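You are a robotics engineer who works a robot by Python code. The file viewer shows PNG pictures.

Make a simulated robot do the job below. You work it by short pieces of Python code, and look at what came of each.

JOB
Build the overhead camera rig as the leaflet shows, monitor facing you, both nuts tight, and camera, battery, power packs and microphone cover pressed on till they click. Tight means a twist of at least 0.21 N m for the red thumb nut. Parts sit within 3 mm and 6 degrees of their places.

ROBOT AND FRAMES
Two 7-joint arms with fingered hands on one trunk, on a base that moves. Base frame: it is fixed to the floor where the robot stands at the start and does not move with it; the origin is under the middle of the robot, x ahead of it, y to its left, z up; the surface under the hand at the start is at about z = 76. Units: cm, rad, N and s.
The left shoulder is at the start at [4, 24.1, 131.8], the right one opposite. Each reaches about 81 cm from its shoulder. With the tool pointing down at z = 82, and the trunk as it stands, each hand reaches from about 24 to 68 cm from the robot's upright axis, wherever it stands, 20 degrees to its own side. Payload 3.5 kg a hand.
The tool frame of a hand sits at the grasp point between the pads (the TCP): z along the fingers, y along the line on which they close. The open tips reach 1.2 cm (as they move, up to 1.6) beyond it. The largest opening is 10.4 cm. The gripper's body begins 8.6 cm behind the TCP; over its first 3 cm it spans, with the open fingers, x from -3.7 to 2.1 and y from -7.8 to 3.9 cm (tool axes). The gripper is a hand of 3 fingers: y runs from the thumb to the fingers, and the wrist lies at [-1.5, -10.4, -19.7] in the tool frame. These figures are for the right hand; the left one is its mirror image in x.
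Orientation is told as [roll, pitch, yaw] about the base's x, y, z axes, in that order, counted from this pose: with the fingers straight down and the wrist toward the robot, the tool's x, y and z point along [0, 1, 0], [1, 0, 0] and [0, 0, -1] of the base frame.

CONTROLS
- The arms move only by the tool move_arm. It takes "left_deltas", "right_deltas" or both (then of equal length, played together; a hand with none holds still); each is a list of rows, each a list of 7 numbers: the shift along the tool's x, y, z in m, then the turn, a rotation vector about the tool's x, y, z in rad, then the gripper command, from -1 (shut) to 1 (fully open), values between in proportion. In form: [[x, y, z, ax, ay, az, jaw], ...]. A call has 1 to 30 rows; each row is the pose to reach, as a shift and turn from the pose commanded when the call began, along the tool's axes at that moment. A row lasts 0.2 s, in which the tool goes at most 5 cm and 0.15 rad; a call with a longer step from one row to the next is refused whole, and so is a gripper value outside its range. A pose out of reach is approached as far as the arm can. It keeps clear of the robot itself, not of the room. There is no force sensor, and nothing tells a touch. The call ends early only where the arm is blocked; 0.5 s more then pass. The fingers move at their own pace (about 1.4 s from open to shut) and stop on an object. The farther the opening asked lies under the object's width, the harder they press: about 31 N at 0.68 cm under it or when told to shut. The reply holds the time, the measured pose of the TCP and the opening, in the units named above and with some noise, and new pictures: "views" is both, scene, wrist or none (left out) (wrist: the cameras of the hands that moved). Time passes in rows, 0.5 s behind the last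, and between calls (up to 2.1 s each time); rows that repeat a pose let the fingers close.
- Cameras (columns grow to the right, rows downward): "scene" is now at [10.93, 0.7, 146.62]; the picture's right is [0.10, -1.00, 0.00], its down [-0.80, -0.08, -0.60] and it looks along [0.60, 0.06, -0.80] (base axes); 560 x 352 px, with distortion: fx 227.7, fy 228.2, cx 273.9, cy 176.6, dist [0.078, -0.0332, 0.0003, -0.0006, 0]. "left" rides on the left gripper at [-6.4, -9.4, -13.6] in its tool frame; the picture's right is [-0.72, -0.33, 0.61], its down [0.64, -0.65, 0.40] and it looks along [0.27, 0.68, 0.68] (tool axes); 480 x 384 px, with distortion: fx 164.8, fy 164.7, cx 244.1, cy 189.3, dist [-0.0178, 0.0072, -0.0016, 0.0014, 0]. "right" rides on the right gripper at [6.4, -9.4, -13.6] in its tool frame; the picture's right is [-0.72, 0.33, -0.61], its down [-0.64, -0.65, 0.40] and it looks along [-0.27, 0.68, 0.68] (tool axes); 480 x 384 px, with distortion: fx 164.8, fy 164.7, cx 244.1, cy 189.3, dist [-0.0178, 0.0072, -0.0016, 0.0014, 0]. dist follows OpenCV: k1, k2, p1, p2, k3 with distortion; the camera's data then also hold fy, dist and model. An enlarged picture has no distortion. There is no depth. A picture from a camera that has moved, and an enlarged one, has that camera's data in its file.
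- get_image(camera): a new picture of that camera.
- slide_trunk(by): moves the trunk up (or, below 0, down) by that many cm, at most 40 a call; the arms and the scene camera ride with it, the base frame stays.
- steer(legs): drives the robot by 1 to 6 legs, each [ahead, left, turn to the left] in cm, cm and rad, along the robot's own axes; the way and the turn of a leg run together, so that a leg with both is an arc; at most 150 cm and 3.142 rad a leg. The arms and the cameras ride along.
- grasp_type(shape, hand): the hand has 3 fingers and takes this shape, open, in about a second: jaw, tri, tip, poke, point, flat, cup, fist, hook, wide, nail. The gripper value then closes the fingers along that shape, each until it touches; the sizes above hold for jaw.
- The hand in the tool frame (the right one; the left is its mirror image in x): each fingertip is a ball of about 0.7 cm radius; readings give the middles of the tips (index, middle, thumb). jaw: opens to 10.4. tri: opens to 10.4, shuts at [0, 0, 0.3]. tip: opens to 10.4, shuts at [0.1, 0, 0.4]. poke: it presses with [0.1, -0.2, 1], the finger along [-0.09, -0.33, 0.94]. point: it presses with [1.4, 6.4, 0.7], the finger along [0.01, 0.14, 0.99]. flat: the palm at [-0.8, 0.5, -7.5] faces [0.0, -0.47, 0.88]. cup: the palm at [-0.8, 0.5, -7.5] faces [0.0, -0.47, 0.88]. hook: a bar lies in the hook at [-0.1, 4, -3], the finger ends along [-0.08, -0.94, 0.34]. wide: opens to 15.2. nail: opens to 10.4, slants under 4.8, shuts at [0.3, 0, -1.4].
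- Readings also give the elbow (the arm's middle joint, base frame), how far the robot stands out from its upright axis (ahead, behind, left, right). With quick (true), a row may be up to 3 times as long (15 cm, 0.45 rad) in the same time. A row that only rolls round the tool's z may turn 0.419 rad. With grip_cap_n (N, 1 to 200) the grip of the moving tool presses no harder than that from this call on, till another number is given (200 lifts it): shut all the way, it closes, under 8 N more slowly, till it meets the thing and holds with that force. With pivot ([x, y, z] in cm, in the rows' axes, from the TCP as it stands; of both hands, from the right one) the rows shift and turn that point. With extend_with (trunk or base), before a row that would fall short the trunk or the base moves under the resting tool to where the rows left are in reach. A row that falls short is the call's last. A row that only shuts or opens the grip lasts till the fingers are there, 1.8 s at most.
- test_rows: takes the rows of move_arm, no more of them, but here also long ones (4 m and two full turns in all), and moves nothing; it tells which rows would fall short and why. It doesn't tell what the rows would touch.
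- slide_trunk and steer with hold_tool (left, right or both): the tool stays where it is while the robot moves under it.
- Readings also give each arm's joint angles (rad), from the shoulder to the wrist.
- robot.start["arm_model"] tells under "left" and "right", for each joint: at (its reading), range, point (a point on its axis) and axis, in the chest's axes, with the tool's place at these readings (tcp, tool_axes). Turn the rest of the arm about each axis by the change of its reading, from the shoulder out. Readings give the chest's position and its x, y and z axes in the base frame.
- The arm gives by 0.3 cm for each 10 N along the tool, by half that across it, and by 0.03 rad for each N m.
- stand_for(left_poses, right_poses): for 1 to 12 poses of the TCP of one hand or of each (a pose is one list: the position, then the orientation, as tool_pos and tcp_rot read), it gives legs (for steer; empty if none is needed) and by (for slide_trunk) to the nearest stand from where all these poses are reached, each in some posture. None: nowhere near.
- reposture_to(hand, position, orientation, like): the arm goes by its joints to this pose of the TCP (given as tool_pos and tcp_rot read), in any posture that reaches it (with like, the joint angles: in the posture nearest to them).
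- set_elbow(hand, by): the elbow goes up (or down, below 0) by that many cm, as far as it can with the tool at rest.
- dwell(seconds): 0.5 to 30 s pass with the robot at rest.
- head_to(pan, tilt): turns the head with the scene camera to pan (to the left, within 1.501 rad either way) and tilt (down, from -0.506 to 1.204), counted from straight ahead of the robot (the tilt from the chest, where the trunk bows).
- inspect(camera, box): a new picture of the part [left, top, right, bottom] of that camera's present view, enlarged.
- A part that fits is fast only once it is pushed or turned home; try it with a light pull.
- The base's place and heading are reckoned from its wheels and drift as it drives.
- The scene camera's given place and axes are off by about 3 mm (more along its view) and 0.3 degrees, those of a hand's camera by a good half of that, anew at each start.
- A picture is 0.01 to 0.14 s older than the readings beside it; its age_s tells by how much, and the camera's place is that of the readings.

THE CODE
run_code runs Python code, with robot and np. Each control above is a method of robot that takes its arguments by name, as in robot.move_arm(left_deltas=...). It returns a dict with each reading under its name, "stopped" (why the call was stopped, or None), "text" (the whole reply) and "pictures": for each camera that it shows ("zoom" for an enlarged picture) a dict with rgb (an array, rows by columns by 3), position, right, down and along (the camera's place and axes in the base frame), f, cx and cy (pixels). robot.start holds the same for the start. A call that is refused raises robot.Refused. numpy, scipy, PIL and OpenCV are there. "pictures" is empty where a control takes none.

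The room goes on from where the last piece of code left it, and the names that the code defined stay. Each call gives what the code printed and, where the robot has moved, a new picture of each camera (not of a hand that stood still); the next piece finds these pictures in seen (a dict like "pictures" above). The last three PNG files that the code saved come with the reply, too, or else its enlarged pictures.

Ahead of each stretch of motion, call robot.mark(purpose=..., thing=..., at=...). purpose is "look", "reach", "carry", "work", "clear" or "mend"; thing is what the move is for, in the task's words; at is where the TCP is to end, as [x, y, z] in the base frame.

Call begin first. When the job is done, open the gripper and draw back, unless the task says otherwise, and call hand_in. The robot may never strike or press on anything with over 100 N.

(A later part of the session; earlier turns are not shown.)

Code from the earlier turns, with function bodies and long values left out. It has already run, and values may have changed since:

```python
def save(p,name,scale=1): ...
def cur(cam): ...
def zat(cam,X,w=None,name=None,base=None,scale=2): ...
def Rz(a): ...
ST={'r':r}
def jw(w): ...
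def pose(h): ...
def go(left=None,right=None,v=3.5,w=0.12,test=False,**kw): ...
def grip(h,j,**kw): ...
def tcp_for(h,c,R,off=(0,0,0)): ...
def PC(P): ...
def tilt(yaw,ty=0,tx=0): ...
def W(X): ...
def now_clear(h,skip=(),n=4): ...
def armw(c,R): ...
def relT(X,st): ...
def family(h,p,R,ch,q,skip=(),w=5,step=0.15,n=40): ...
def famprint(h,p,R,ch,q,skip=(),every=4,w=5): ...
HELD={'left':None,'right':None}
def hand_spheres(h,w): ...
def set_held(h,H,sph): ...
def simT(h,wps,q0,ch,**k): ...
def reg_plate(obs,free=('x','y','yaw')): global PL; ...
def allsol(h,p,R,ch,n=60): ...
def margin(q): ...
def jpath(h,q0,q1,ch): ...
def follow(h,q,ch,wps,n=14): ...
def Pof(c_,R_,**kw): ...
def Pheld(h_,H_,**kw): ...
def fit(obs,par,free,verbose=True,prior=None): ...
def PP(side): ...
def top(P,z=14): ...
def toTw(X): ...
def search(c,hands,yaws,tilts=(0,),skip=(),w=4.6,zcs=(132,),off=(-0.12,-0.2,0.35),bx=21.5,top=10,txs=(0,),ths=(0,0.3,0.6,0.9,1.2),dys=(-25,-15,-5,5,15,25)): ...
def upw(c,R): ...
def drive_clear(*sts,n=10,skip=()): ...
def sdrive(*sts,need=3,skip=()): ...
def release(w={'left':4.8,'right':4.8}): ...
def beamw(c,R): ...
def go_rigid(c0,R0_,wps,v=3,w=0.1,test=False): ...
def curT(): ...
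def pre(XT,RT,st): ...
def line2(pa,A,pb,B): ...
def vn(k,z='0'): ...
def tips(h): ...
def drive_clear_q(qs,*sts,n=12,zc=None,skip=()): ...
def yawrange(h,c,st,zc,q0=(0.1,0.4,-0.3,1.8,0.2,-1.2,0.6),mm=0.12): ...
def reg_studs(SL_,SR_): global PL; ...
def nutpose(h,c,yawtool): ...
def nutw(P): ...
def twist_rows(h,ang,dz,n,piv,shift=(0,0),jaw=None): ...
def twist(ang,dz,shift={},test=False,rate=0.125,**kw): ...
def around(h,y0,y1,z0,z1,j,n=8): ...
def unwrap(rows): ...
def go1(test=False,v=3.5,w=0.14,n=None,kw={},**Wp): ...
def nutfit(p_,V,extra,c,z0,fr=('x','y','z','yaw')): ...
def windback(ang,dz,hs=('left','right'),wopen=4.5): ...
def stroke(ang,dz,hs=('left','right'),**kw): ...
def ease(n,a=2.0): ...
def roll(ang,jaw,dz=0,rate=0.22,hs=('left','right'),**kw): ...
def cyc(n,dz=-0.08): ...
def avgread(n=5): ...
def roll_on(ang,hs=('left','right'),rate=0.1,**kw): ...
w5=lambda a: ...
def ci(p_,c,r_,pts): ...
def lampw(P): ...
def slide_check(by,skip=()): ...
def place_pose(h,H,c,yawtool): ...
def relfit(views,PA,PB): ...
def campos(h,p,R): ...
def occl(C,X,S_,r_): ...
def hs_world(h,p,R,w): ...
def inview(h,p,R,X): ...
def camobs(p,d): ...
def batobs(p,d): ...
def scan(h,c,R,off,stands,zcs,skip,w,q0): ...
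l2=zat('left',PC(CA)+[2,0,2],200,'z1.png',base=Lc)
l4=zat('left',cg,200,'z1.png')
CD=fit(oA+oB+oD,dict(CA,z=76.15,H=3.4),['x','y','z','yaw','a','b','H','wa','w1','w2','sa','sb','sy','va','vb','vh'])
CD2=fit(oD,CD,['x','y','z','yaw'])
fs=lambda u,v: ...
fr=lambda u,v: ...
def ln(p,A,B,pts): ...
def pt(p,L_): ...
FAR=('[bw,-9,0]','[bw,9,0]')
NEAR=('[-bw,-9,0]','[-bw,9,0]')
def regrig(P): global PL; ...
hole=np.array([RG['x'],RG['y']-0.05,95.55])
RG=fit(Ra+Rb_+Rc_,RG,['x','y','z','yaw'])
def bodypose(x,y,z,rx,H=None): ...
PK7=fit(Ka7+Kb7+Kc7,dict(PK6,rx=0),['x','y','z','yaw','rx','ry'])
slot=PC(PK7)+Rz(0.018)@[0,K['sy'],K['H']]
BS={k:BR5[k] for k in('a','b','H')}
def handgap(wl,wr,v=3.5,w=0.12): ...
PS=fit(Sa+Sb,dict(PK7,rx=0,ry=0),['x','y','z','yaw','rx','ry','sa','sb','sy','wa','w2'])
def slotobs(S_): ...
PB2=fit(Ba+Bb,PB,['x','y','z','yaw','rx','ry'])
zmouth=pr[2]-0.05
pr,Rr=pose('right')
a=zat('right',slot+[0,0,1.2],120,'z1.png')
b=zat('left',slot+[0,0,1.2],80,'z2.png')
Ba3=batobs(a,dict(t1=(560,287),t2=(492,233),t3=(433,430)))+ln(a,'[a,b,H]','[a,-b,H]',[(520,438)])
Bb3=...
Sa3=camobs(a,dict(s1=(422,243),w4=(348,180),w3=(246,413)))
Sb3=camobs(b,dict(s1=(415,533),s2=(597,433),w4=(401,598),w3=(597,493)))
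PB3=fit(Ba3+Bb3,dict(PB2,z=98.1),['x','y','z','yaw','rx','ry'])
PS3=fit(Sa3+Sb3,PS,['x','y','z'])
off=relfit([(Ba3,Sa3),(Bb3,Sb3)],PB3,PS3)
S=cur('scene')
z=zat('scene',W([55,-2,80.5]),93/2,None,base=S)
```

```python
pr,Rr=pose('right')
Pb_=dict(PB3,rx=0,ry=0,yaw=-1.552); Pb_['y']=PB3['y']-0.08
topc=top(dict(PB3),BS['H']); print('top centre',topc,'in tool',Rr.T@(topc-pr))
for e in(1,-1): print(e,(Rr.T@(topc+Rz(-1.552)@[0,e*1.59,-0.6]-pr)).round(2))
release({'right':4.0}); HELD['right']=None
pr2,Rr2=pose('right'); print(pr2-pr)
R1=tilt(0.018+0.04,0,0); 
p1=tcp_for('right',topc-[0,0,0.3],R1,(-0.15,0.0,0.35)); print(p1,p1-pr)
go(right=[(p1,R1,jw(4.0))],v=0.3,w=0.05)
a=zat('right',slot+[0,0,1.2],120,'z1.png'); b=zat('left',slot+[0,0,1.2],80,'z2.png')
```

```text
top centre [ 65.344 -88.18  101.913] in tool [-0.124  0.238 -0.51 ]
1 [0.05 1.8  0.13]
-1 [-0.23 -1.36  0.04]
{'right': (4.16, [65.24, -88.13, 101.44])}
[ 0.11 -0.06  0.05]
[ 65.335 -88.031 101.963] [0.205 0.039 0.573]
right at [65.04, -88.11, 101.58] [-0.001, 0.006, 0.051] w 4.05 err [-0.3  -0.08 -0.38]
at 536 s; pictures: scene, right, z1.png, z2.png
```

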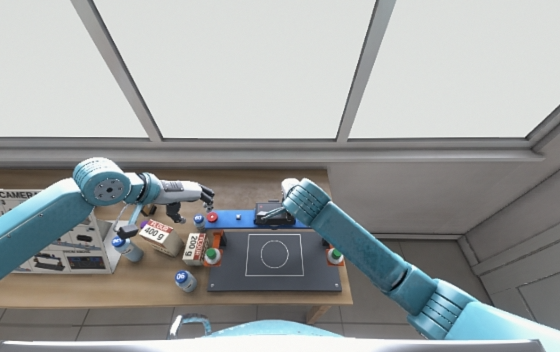

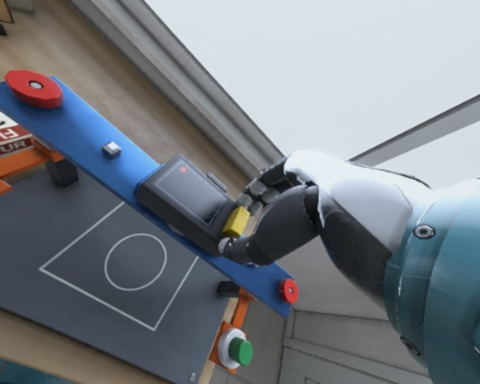

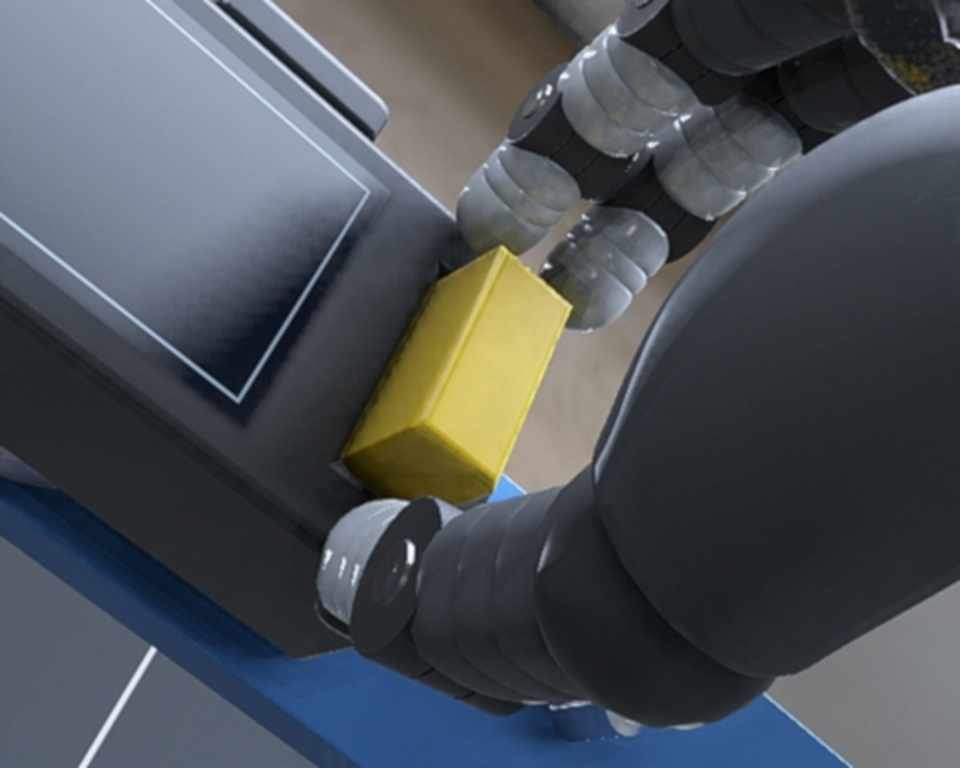

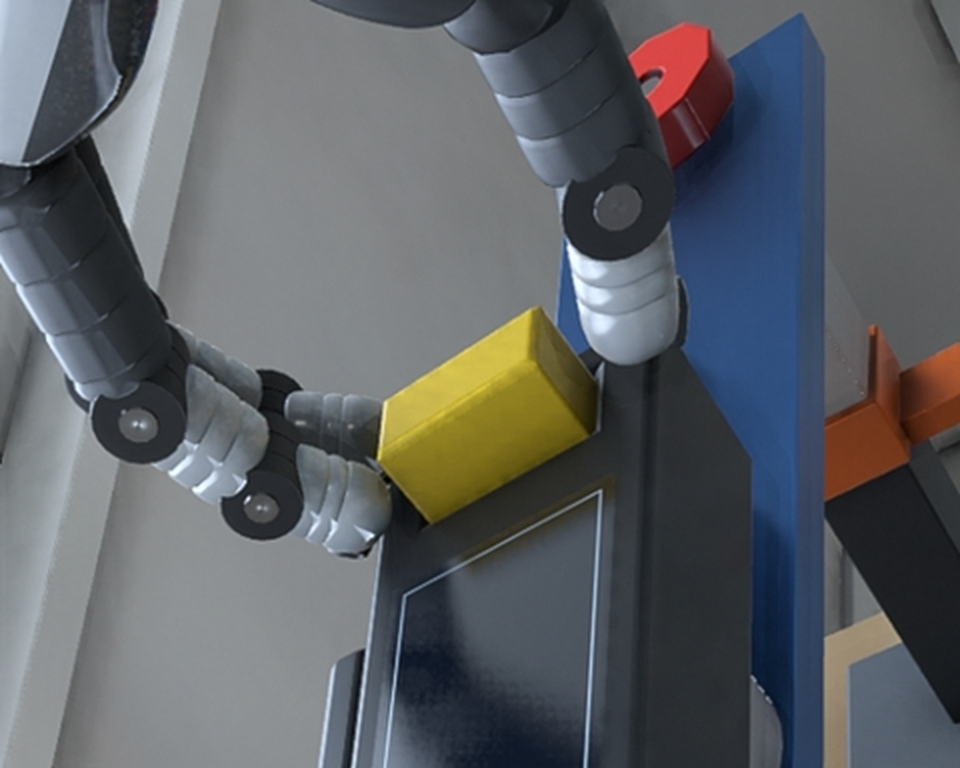

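```python
Ba4=batobs(a,dict(t1=(573,308),t2=(500,244),t3=(419,425),t4=(493,492)))
Bb4=batobs(b,dict(t2=(377,459),t1=(385,402),t4=(539,306),t3=(533,368)))+ln(b,'[-a,b,H]','[-a,b,0]',[(429,522)])+ln(b,'[-a,-b,H]','[-a,-b,0]',[(589,434)])
Sa4=camobs(a,dict(s1=(441,259),s2=(329,464),w4=(369,191),w3=(239,402)))
Sb4=camobs(b,dict(s1=(418,532),s2=(600,431),s3=(605,361),w4=(404,597),w3=(601,491)))
PB4=fit(Ba4+Bb4,dict(PB3),['x','y','z','yaw','rx','ry']); PS4=fit(Sa4+Sb4,PS,['x','y','z'])
off=relfit([(Ba4,Sa4),(Bb4,Sb4)],PB4,PS4); print('depth',off[2]+PS['H'],'protrudes',BS['H']-off[2]-PS['H'])
pr,Rr=pose('right'); topc=top(PB4,BS['H']); print('top centre in tool',(Rr.T@(topc-pr)).round(2))
```

```text
x=65.318(0.036) y=-88.335(0.066) z=98.151(0.023) yaw=-1.550(0.008) rx=-0.010(0.017) ry=0.016(0.009) | rms 0.029 max 0.06@1
x=65.199(0.017) y=-84.275(0.02) z=96.872(0.022) | rms 0.018 max 0.04@3
offset [-0.11  4.05 -1.29] res [0.0, 0.0]
depth 2.1388135988819545 protrudes 1.4615279836176494
top centre in tool [-0.2   0.32 -0.17]
at 536 s; pictures: none, as the robot has not moved
```

```python
go(right=[(pr+Rr@[-0.03,0.3,-0.3],Rr,jw(4.0))],v=0.25)
grip('right',-1,grip_cap_n=20)
a=zat('right',slot+[0,0,1.2],120,'z1.png'); b=zat('left',slot+[0,0,1.2],80,'z2.png')
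```

```text
right at [65.37, -87.96, 101.77] [-0.004, 0.002, 0.052] w 4.05 err [ 0.03  0.16 -0.11]
right grip 2.52 [65.39, -87.99, 101.76] [-0.004, 0.002, 0.052] [[0.56, 1.77, 0.36], [-1.09, 1.76, 0.37], [0.14, -2.3, 0.36]]
at 538 s; pictures: scene, right, z1.png, z2.png
```

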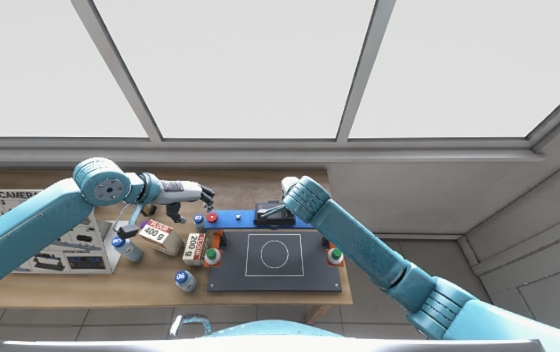

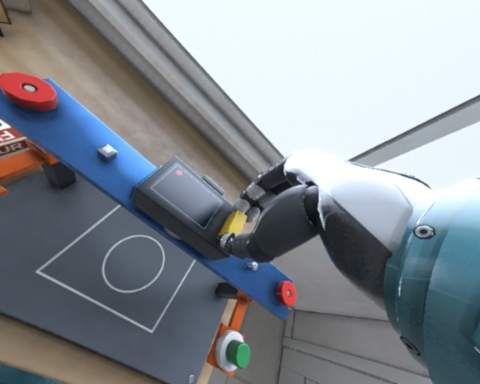

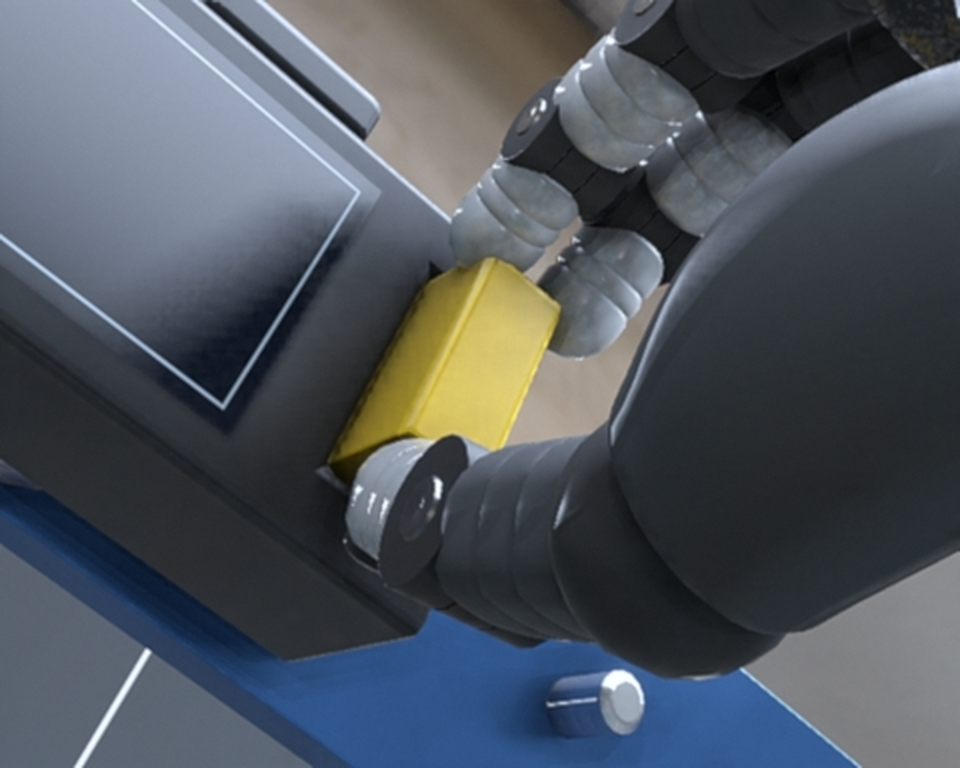

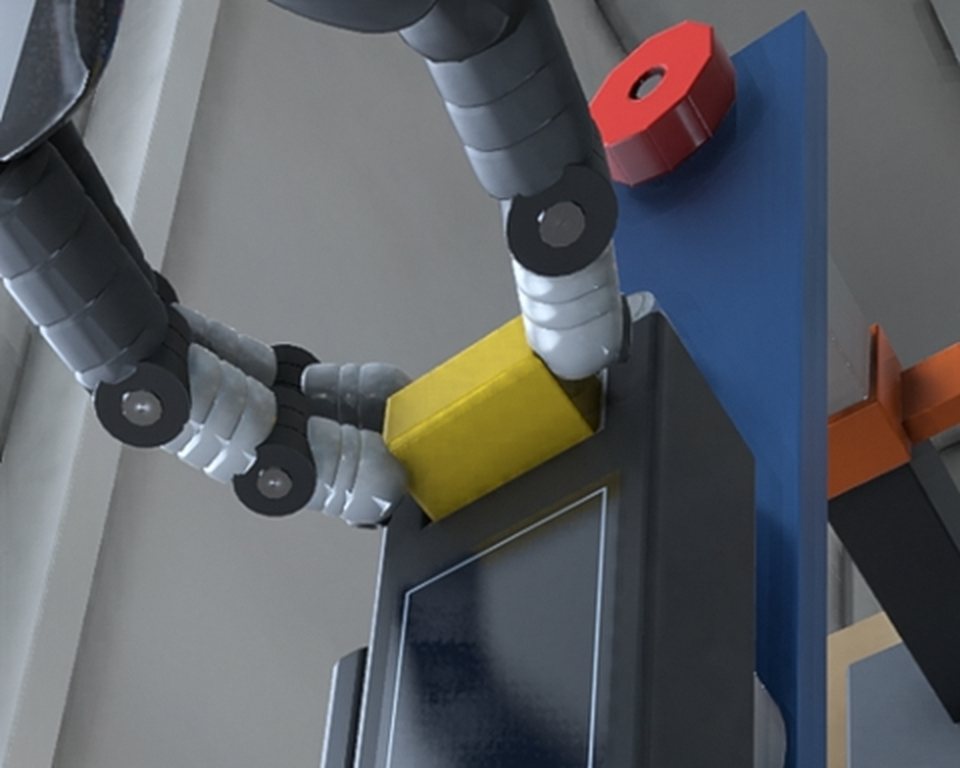

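```python
pr,Rr=pose('right'); zg=pr[2]
go(right=[(pr+[-0.05,0,-1.15],Rr,-1)],v=0.2)
print('went down',zg-pose('right')[0][2],ST['r']['right_fingertips'])
a=zat('right',slot+[0,0,1.2],120,'z1.png'); b=zat('left',slot+[0,0,1.2],80,'z2.png')
```

```text
right at [65.53, -88.09, 101.47] [0.002, -0.003, 0.044] w 2.37 err [ 0.19 -0.1   0.86]
went down 0.29000000000000625 [[0.69, 1.81, 0.39], [-1.2, 1.44, 0.33], [-0.06, -2.31, 0.27]]
at 540 s; pictures: scene, right, z1.png, z2.png
```

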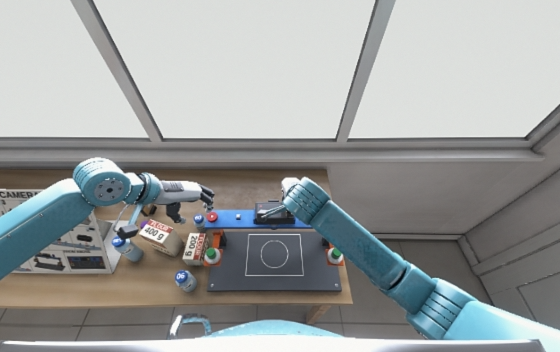

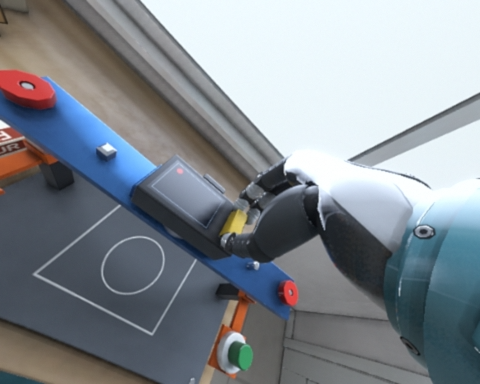

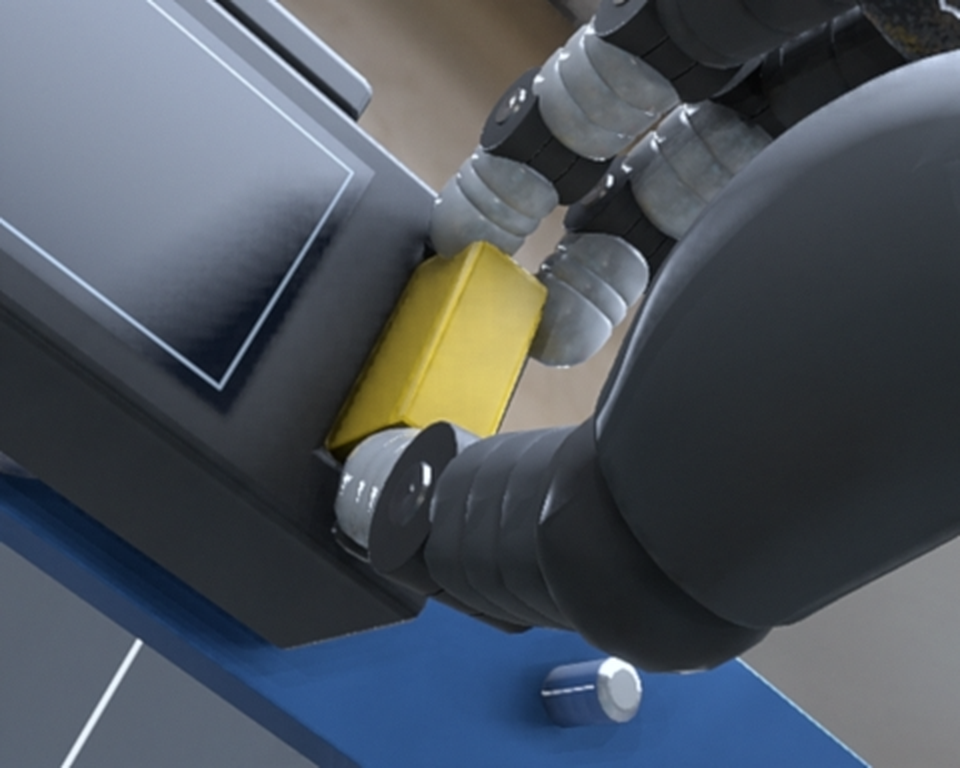

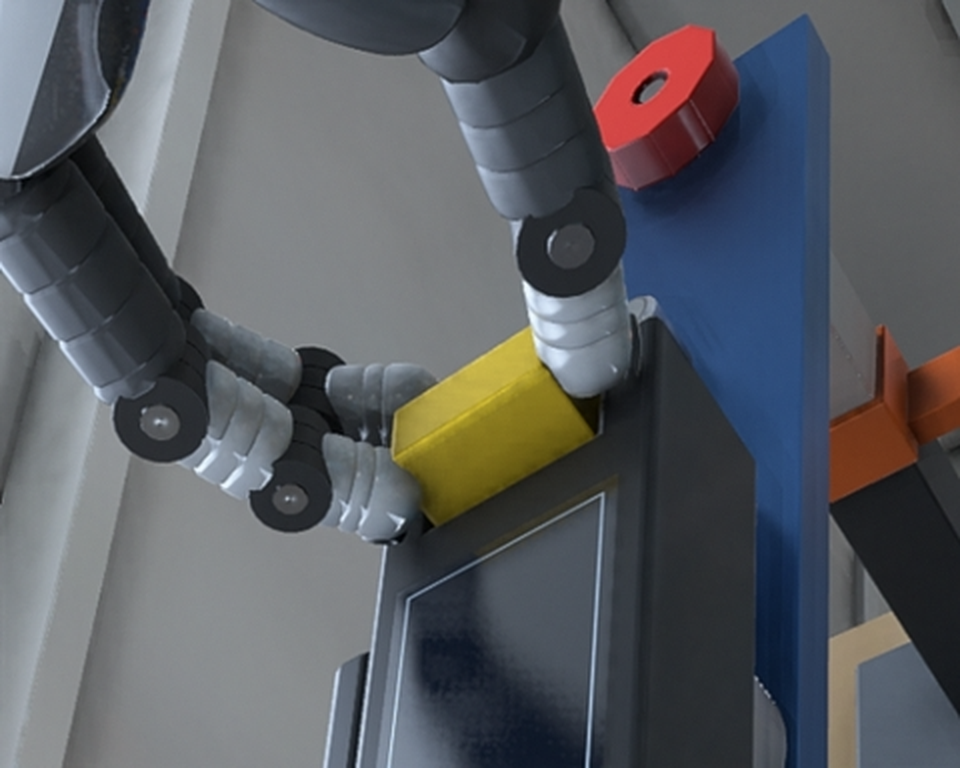

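```python
Ba5=batobs(a,dict(t1=(549,290),t2=(478,237),t3=(402,421)))+ln(a,'[a,b,H]','[a,-b,H]',[(497,430)])
Bb5=batobs(b,dict(t2=(389,459),t1=(396,410)))+ln(b,'[a,b,H]','[a,-b,H]',[(527,328)])+ln(b,'[-a,b,H]','[-a,b,0]',[(436,526)])+ln(b,'[-a,-b,H]','[-a,-b,0]',[(592,437)])
Sa5=camobs(a,dict(s2=(311,452),w4=(353,173),w3=(221,389)))
Sb5=camobs(b,dict(s1=(421,535),s2=(603,434),w4=(407,600),w3=(604,494)))
PB5=fit(Ba5+Bb5,dict(PB4,rx=0,ry=0),['x','y','z','yaw']); PS5=fit(Sa5+Sb5,PS,['x','y','z'])
off=relfit([(Ba5,Sa5),(Bb5,Sb5)],PB5,PS5); print('depth',off[2]+PS['H'],'protrudes',BS['H']-off[2]-PS['H'])
PB4b=dict(PB4,rx=0,ry=0); off=relfit([(Ba4,Sa4),(Bb4,Sb4)],PB4b,PS4); print('before: protrudes',BS['H']-off[2]-PS['H'])
```

```text
x=65.307(0.021) y=-88.100(0.024) z=98.062(0.026) yaw=-1.523(0.008) | rms 0.054 max 0.12@2
x=65.207(0.019) y=-84.065(0.023) z=96.910(0.025) | rms 0.013 max 0.02@0
offset [-0.09  4.02 -1.17] res [0.01, 0.01]
depth 2.2577526522205567 protrudes 1.3425889302790472
offset [-0.16  4.02 -1.3 ] res [0.0, 0.0]
before: protrudes 1.4749471244104897
at 540 s; pictures: none, as the robot has not moved
```

```python
pr,Rr=pose('right'); zp=pr[2]
robot.mark(purpose='work',thing='battery, light pull to test the click',at=(pr+[0,0,0.3]).round(1).tolist())
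go(right=[(pr+[0,0,1.5],Rr,-1)],v=0.3)
print('rose',pose('right')[0][2]-zp,ST['r']['right_fingertips'])
a=zat('right',slot+[0,0,1.2],120,'z1.png'); b=zat('left',slot+[0,0,1.2],80,'z2.png')
```

```text
right at [65.28, -88.1, 102.01] [-0.006, 0.003, 0.053] w 2.22 err [-0.25 -0.01 -0.96]
rose 0.5400000000000063 [[0.69, 1.81, 0.39], [-1.03, 1.4, 0.19], [0.03, -2.35, 0.25]]
at 542 s; pictures: scene, right, z1.png, z2.png
```

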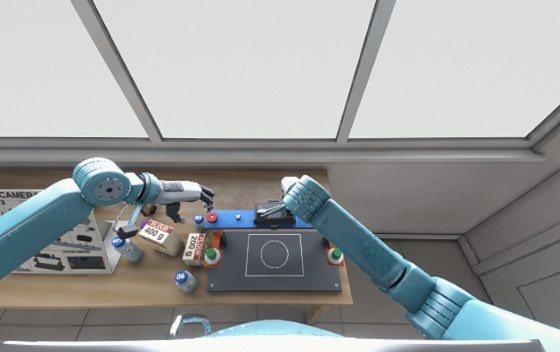

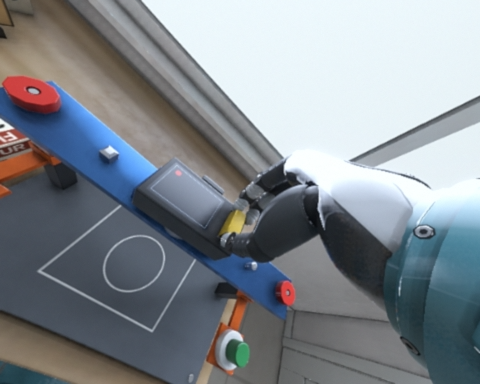

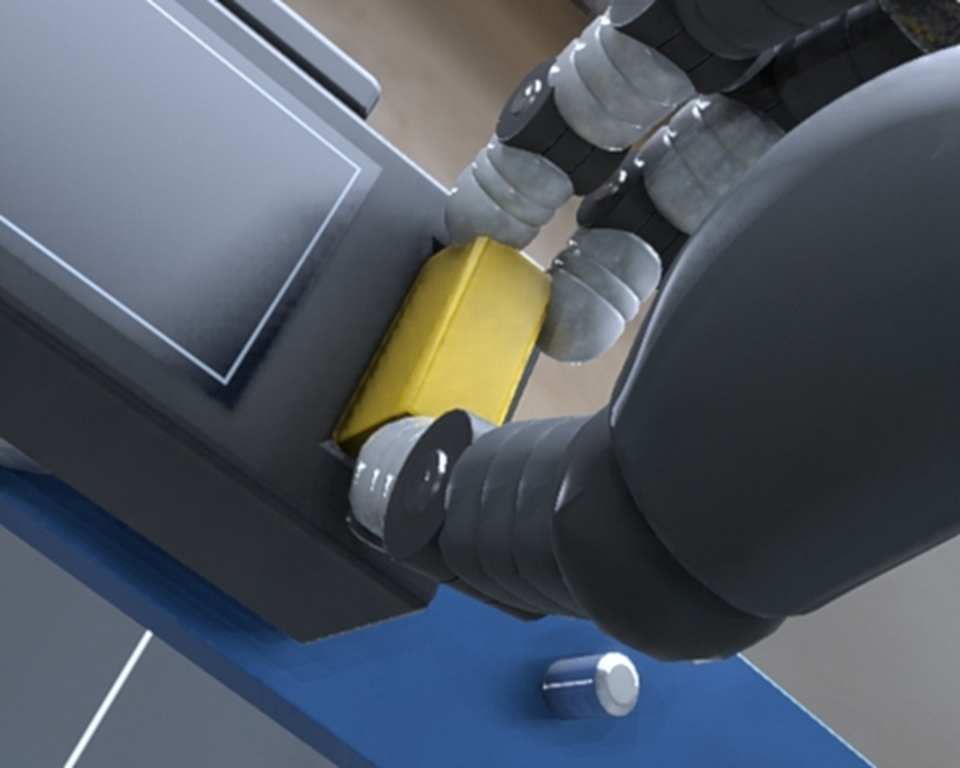

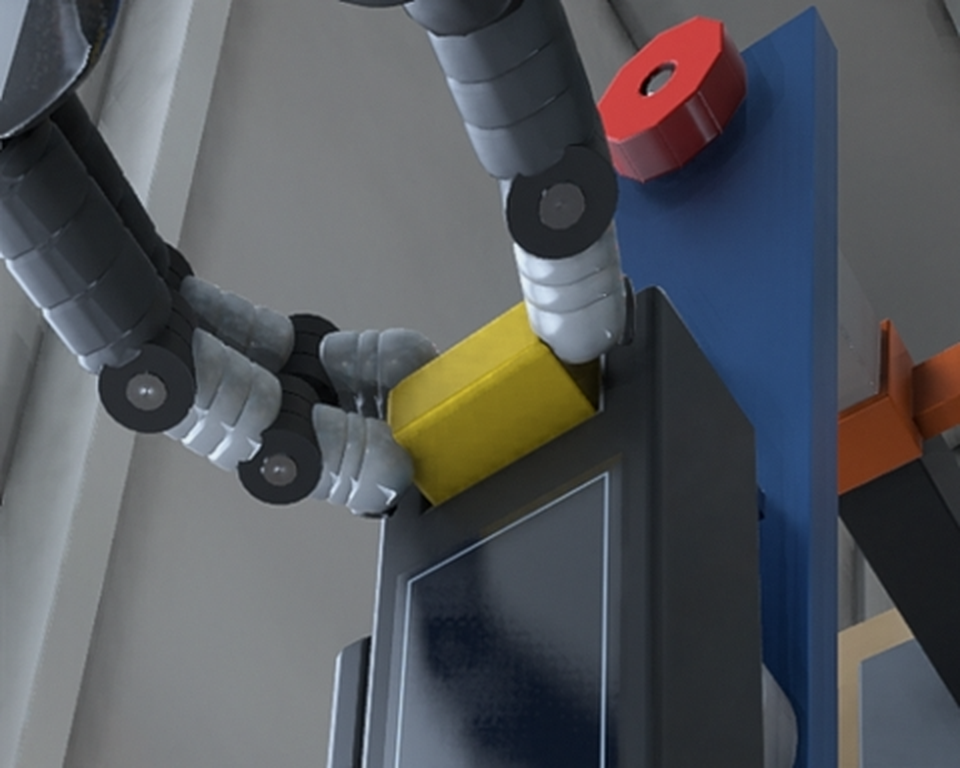

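```python
a2=zat('right',hole+[0,0,2.5],190,'z1.png'); b2=zat('left',hole+[0,0,2],80,'z2.png'); c2=zat('scene',hole+[0,1,2],60,'z3.png')
```

```text
at 542 s; pictures: z1.png, z2.png, z3.png
```

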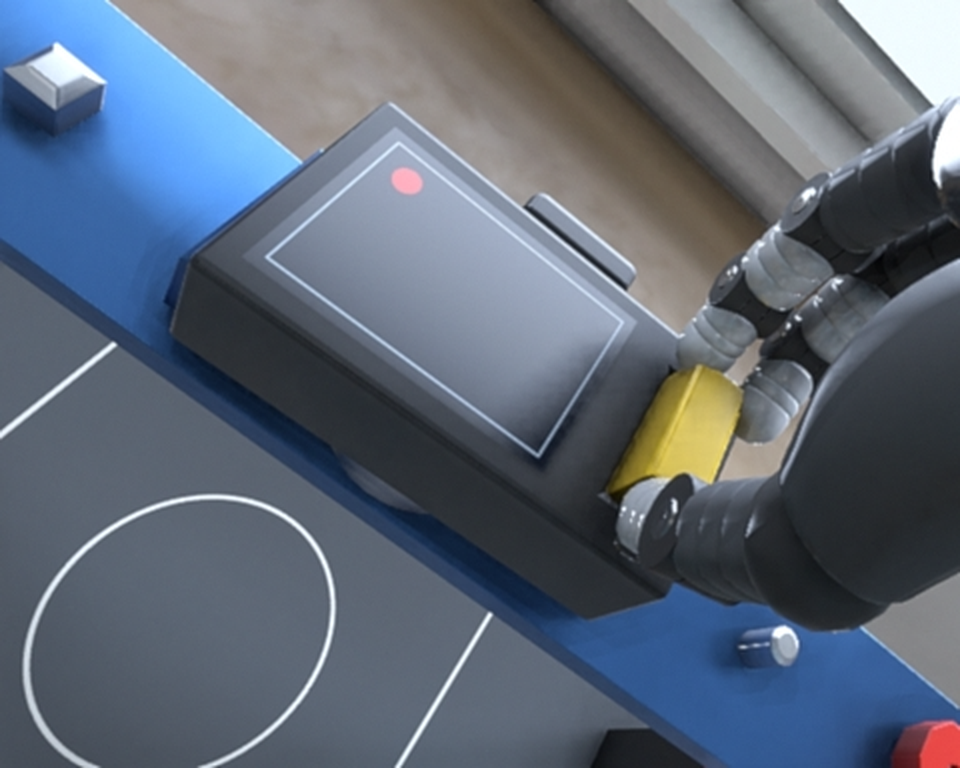

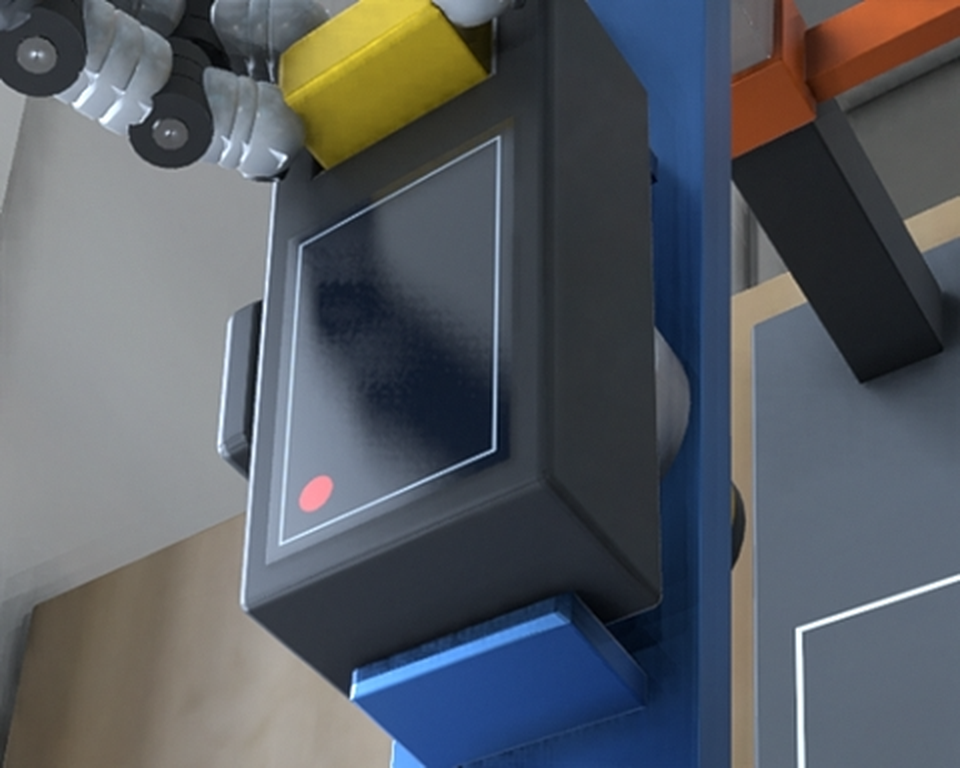

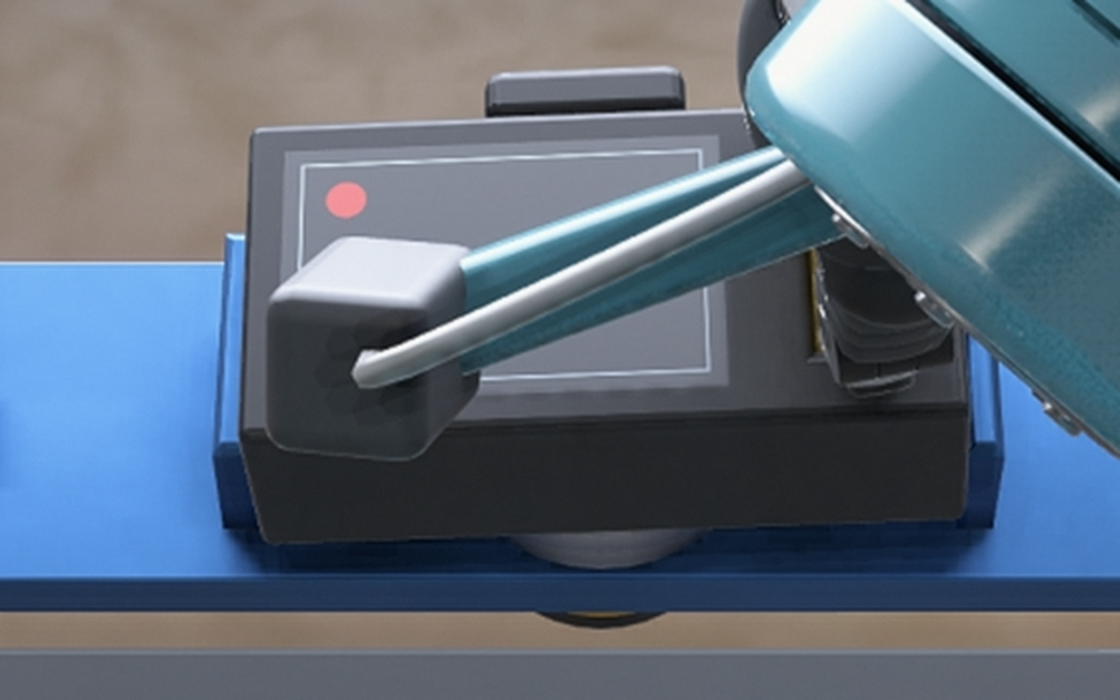

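```python
pr,Rr=pose('right')
robot.mark(purpose='clear',thing='battery',at=(pr+[0,0,3]).round(1).tolist())
go(right=[(pr+[0,0,-0.55],Rr,-1)],v=0.2)
release({'right':4.0})
b3=zat('left',hole+[0,0,2],80,'z2.png'); c3=zat('scene',hole+[0,1,2],60,'z3.png'); b=zat('left',slot+[0,0,1.2],80,'z1.png')
```

```text
right at [65.42, -88.16, 101.62] [-0.004, 0.001, 0.053] w 2.12 err [ 0.14 -0.06  0.16]
{'right': (4.14, [65.33, -88.02, 101.72])}
at 545 s; pictures: scene, right, z2.png, z3.png, z1.png
```

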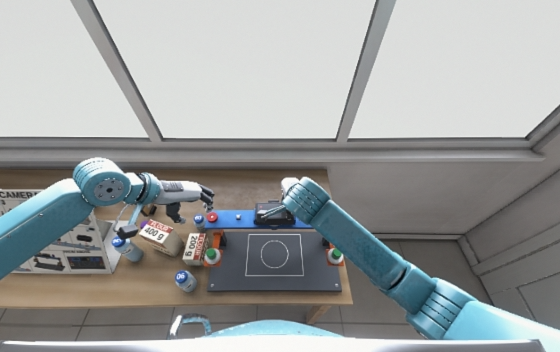

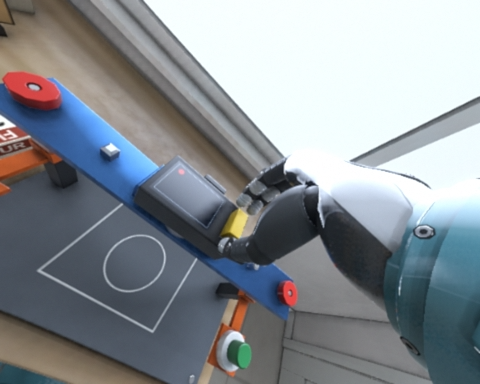

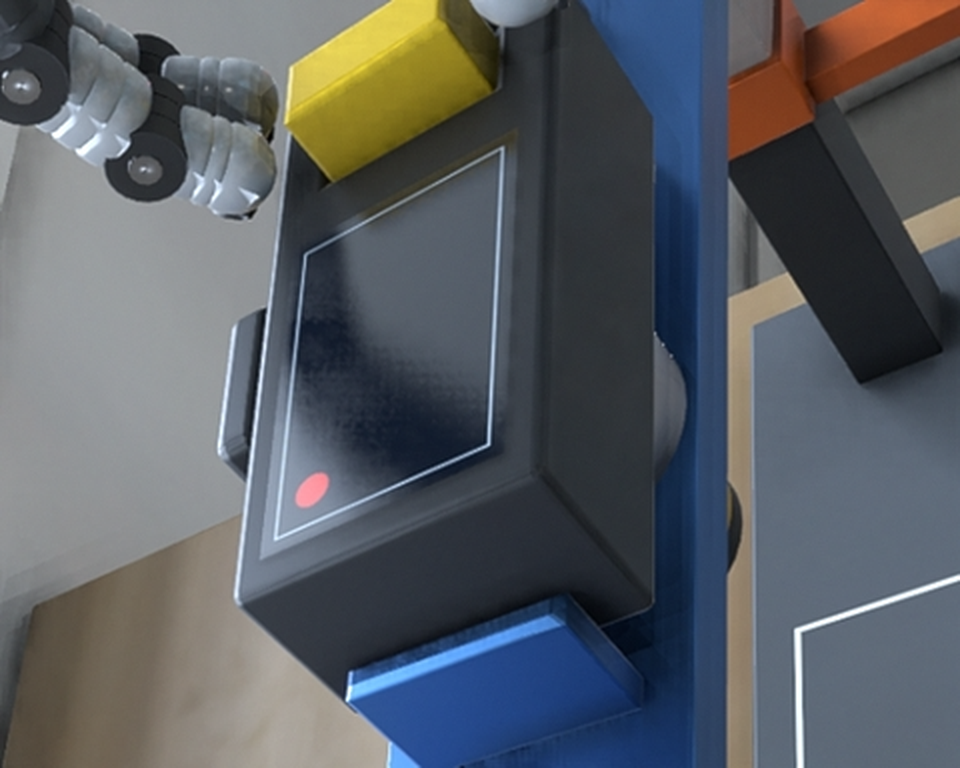

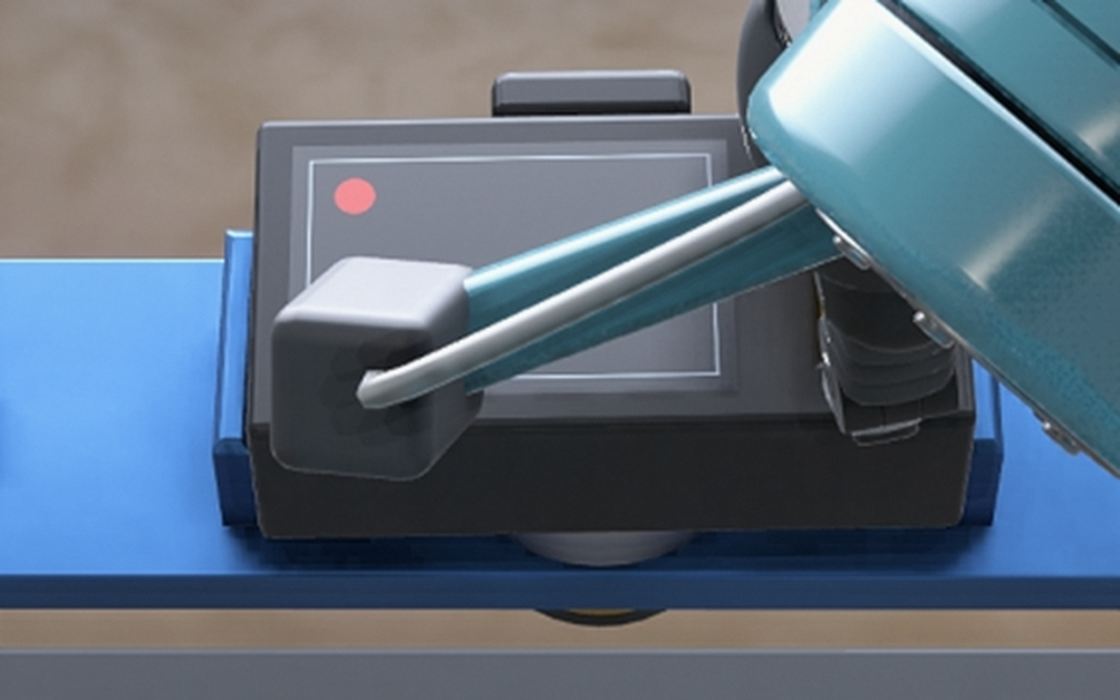

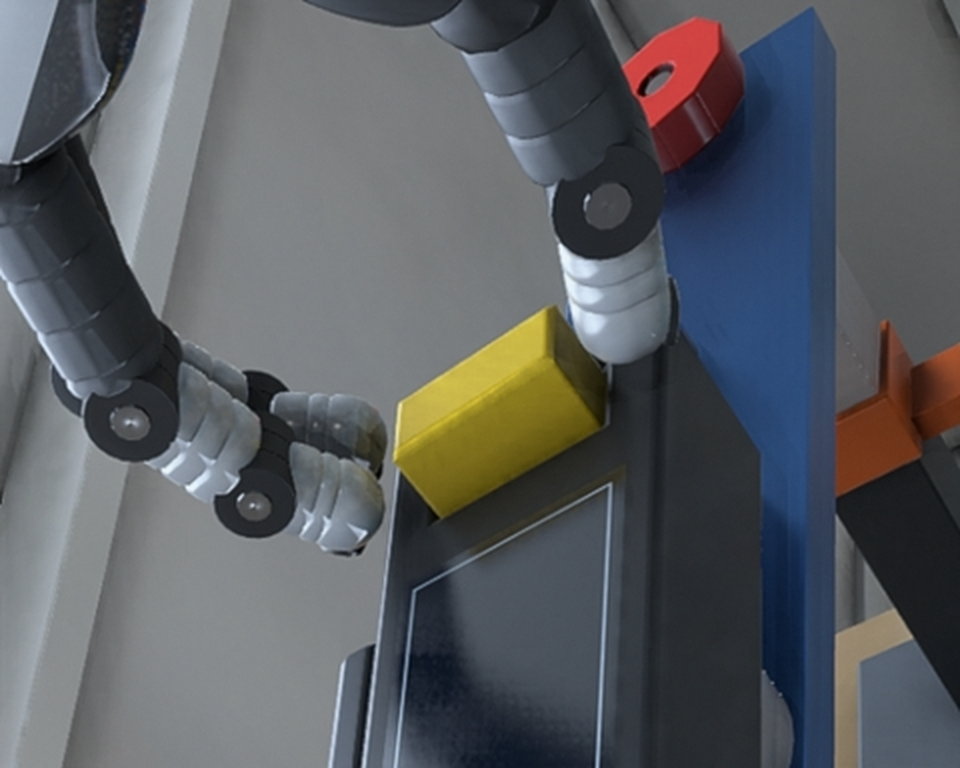

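```python
a=zat('right',slot+[0,0,1.2],120,'z1.png'); a3=zat('right',hole+[0,0,2.5],190,'z2.png')
```

```text
at 545 s; pictures: z1.png, z2.png
```

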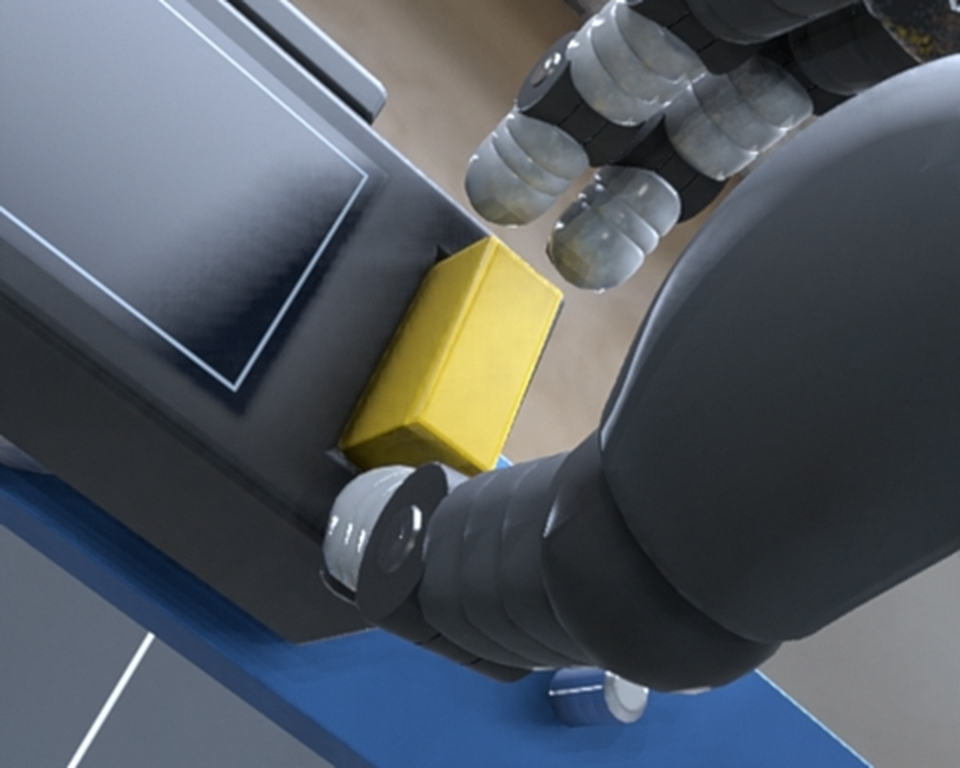

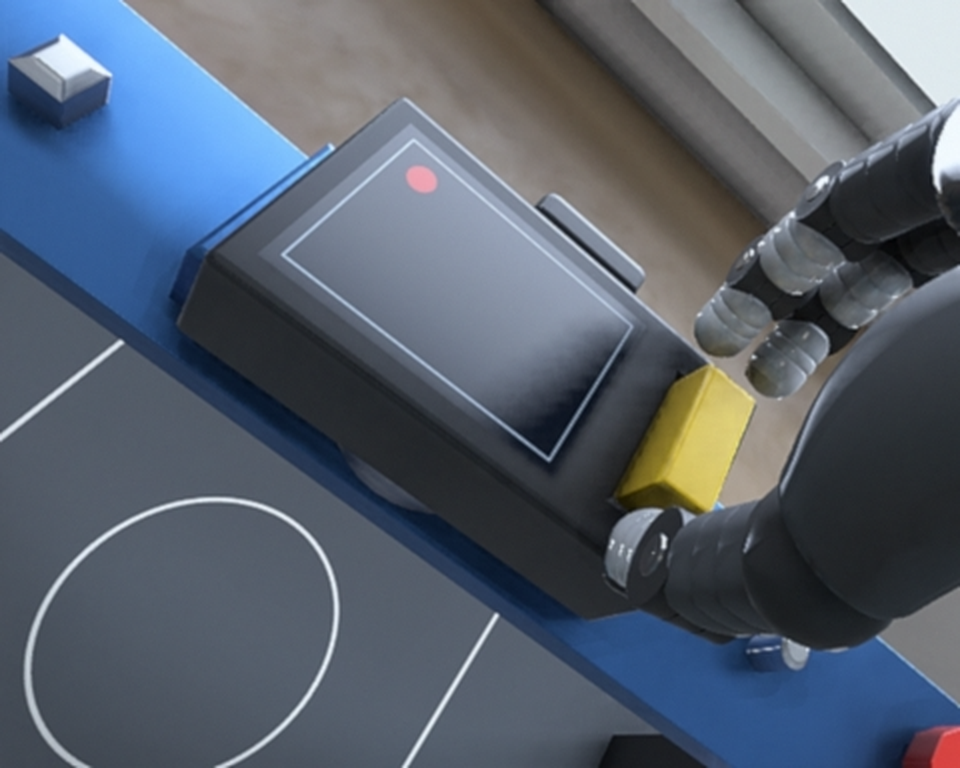

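```python
Ba6=batobs(a,dict(t1=(563,293),t2=(493,234),t3=(412,422)))+ln(a,'[a,b,H]','[a,-b,H]',[(495,468)])
Bb6=batobs(b,dict(t2=(393,459),t1=(398,402),t4=(554,305),t3=(550,364)))+ln(b,'[-a,b,H]','[-a,b,0]',[(440,519)])+ln(b,'[-a,-b,H]','[-a,-b,0]',[(601,428)])
Sa6=camobs(a,dict(s1=(438,245),s2=(325,450),w4=(366,176),w3=(235,390)))
Sb6=camobs(b,dict(s1=(428,526),s2=(611,423),w4=(413,590),w3=(612,483)))
PB6=fit(Ba6+Bb6,dict(PB4,rx=0,ry=0),['x','y','z','yaw','rx','ry']); PS6=fit(Sa6+Sb6,PS,['x','y','z'])
off=relfit([(Ba6,Sa6),(Bb6,Sb6)],PB6,PS6); print('depth',off[2]+PS['H'],'protrudes',BS['H']-off[2]-PS['H'])
Ka8=camobs(a3,dict(bl=(404,96),fl=(207,255),fl0=(175,323),fr0=(587,620),w1=(415,140),w2=(281,256),w3=(550,461),w4=(633,328)))
Ra8=pt(a3,[('[wx,yo,wh]',329,145),('[-wx,yo,wh]',187,250),('[-wx,yo,0]',169,297),('[-pq,py+pq,ph]',8,61),('[pq,py+pq,ph]',62,34),('[pq,py-pq,ph]',112,76),('[-pq,py-pq,ph]',60,102),('[-pq,py-pq,0]',59,127)])+ln(a3,*FAR,[(128,4),(300,150),(880,638),(955,704)])
Kb8=camobs(b3,dict(bl=(235,602),fl=(536,473),fl0=(655,608),fr0=(653,116),w1=(276,540),w2=(490,445),w3=(503,148),w4=(305,254)))
Rb8=pt(b3,[('[wx,yo,wh]',346,701),('[wx,yi,wh]',349,672),('[-wx,yi,wh]',568,596),('[-wx,yo,wh]',562,624),('[-wx,yo,0]',641,707),('[-wx,yi,0]',645,678)])+ln(b3,*NEAR,[(699,10),(696,750)])
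Kc8=camobs(c3,dict(bl=(259,122),fl=(246,422),fl0=(261,539),fr=(976,414),fr0=(962,526),w1=(311,161),w4=(711,154),w3=(718,375)))
Rc8=pt(c3,[('[wx,yo,wh]',225,231),('[-wx,yo,wh]',212,453),('[-wx,yo,0]',223,525),('[-wx,-yo,0]',994,524),('[-wx,-yo,wh]',1003,453)])+ln(c3,*NEAR,[(10,575),(1110,576)])+ln(c3,*FAR,[(10,260),(200,259)])
PK8=fit(Ka8+Kb8+Kc8,PK7,['x','y','z','yaw','rx','ry']); RG8=fit(Ra8+Rb8+Rc8,RG,['x','y','z','yaw'])
off=relfit([(Ka8,Ra8),(Kb8,Rb8),(Kc8,Rc8)],PK8,RG8)
for k_ in(Ka8,Kb8): fit(k_,PK8,['x','y','z','yaw','rx','ry'])
```

```text
x=65.225(0.036) y=-88.287(0.068) z=98.066(0.024) yaw=-1.518(0.008) rx=-0.016(0.018) ry=0.010(0.009) | rms 0.077 max 0.14@2
x=65.090(0.018) y=-84.163(0.02) z=96.961(0.024) | rms 0.086 max 0.13@4
offset [-0.18  4.13 -1.09] res [0.0, 0.0]
depth 2.340550569063063 protrudes 1.259791013436541
x=64.967(0.012) y=-84.080(0.009) z=97.051(0.014) yaw=0.034(0.002) rx=-0.001(0.002) ry=0.006(0.004) | rms 0.122 max 0.27@17
x=65.068(0.01) y=-84.171(0.007) z=95.590(0.014) yaw=0.014(0.001) | rms 0.109 max 0.28@20
offset [-0.02  0.01 -1.26] res [0.01, 0.0, 0.01]
x=65.039(0.027) y=-84.155(0.016) z=97.141(0.038) yaw=0.042(0.004) rx=0.018(0.006) ry=0.003(0.007) | rms 0.034 max 0.06@1
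x=64.894(0.05) y=-84.123(0.087) z=96.959(0.066) yaw=0.037(0.003) rx=-0.003(0.004) ry=-0.001(0.005) | rms 0.043 max 0.08@4
at 545 s; pictures: none, as the robot has not moved
```

```python
pr,Rr=pose('right')
Rc=tilt(0.025,0,0.0); cg=PC(PK8)+Rz(0.03)@[0.46,-0.05,0]; cg[2]=96.87+2.15
pc=tcp_for('right',cg,Rc,(-0.2,0,0.35)); print(pc)
robot.mark(purpose='mend',thing='camera body, press home again after it was levered',at=pc.round(1).tolist())
go(right=[(pr+[0.1,0.3,0.8],Rr,jw(6.5)),(pc+[0,-1.5,3.2],Rc,jw(8.4)),(pc+[0,0,2.2],Rc,jw(8.4)),(pc,Rc,jw(8.4))],v=1.0)
a3=zat('right',hole+[0,0,2.5],190,'z1.png'); b3=zat('left',hole+[0,0,2],80,'z2.png')
```

```text
[ 65.423 -83.916  99.37 ]
right at [65.45, -83.94, 99.27] [-0.002, 0.005, 0.025] w 8.48 err [ 0.03 -0.02 -0.1 ]
at 547 s; pictures: scene, right, z1.png, z2.png
```

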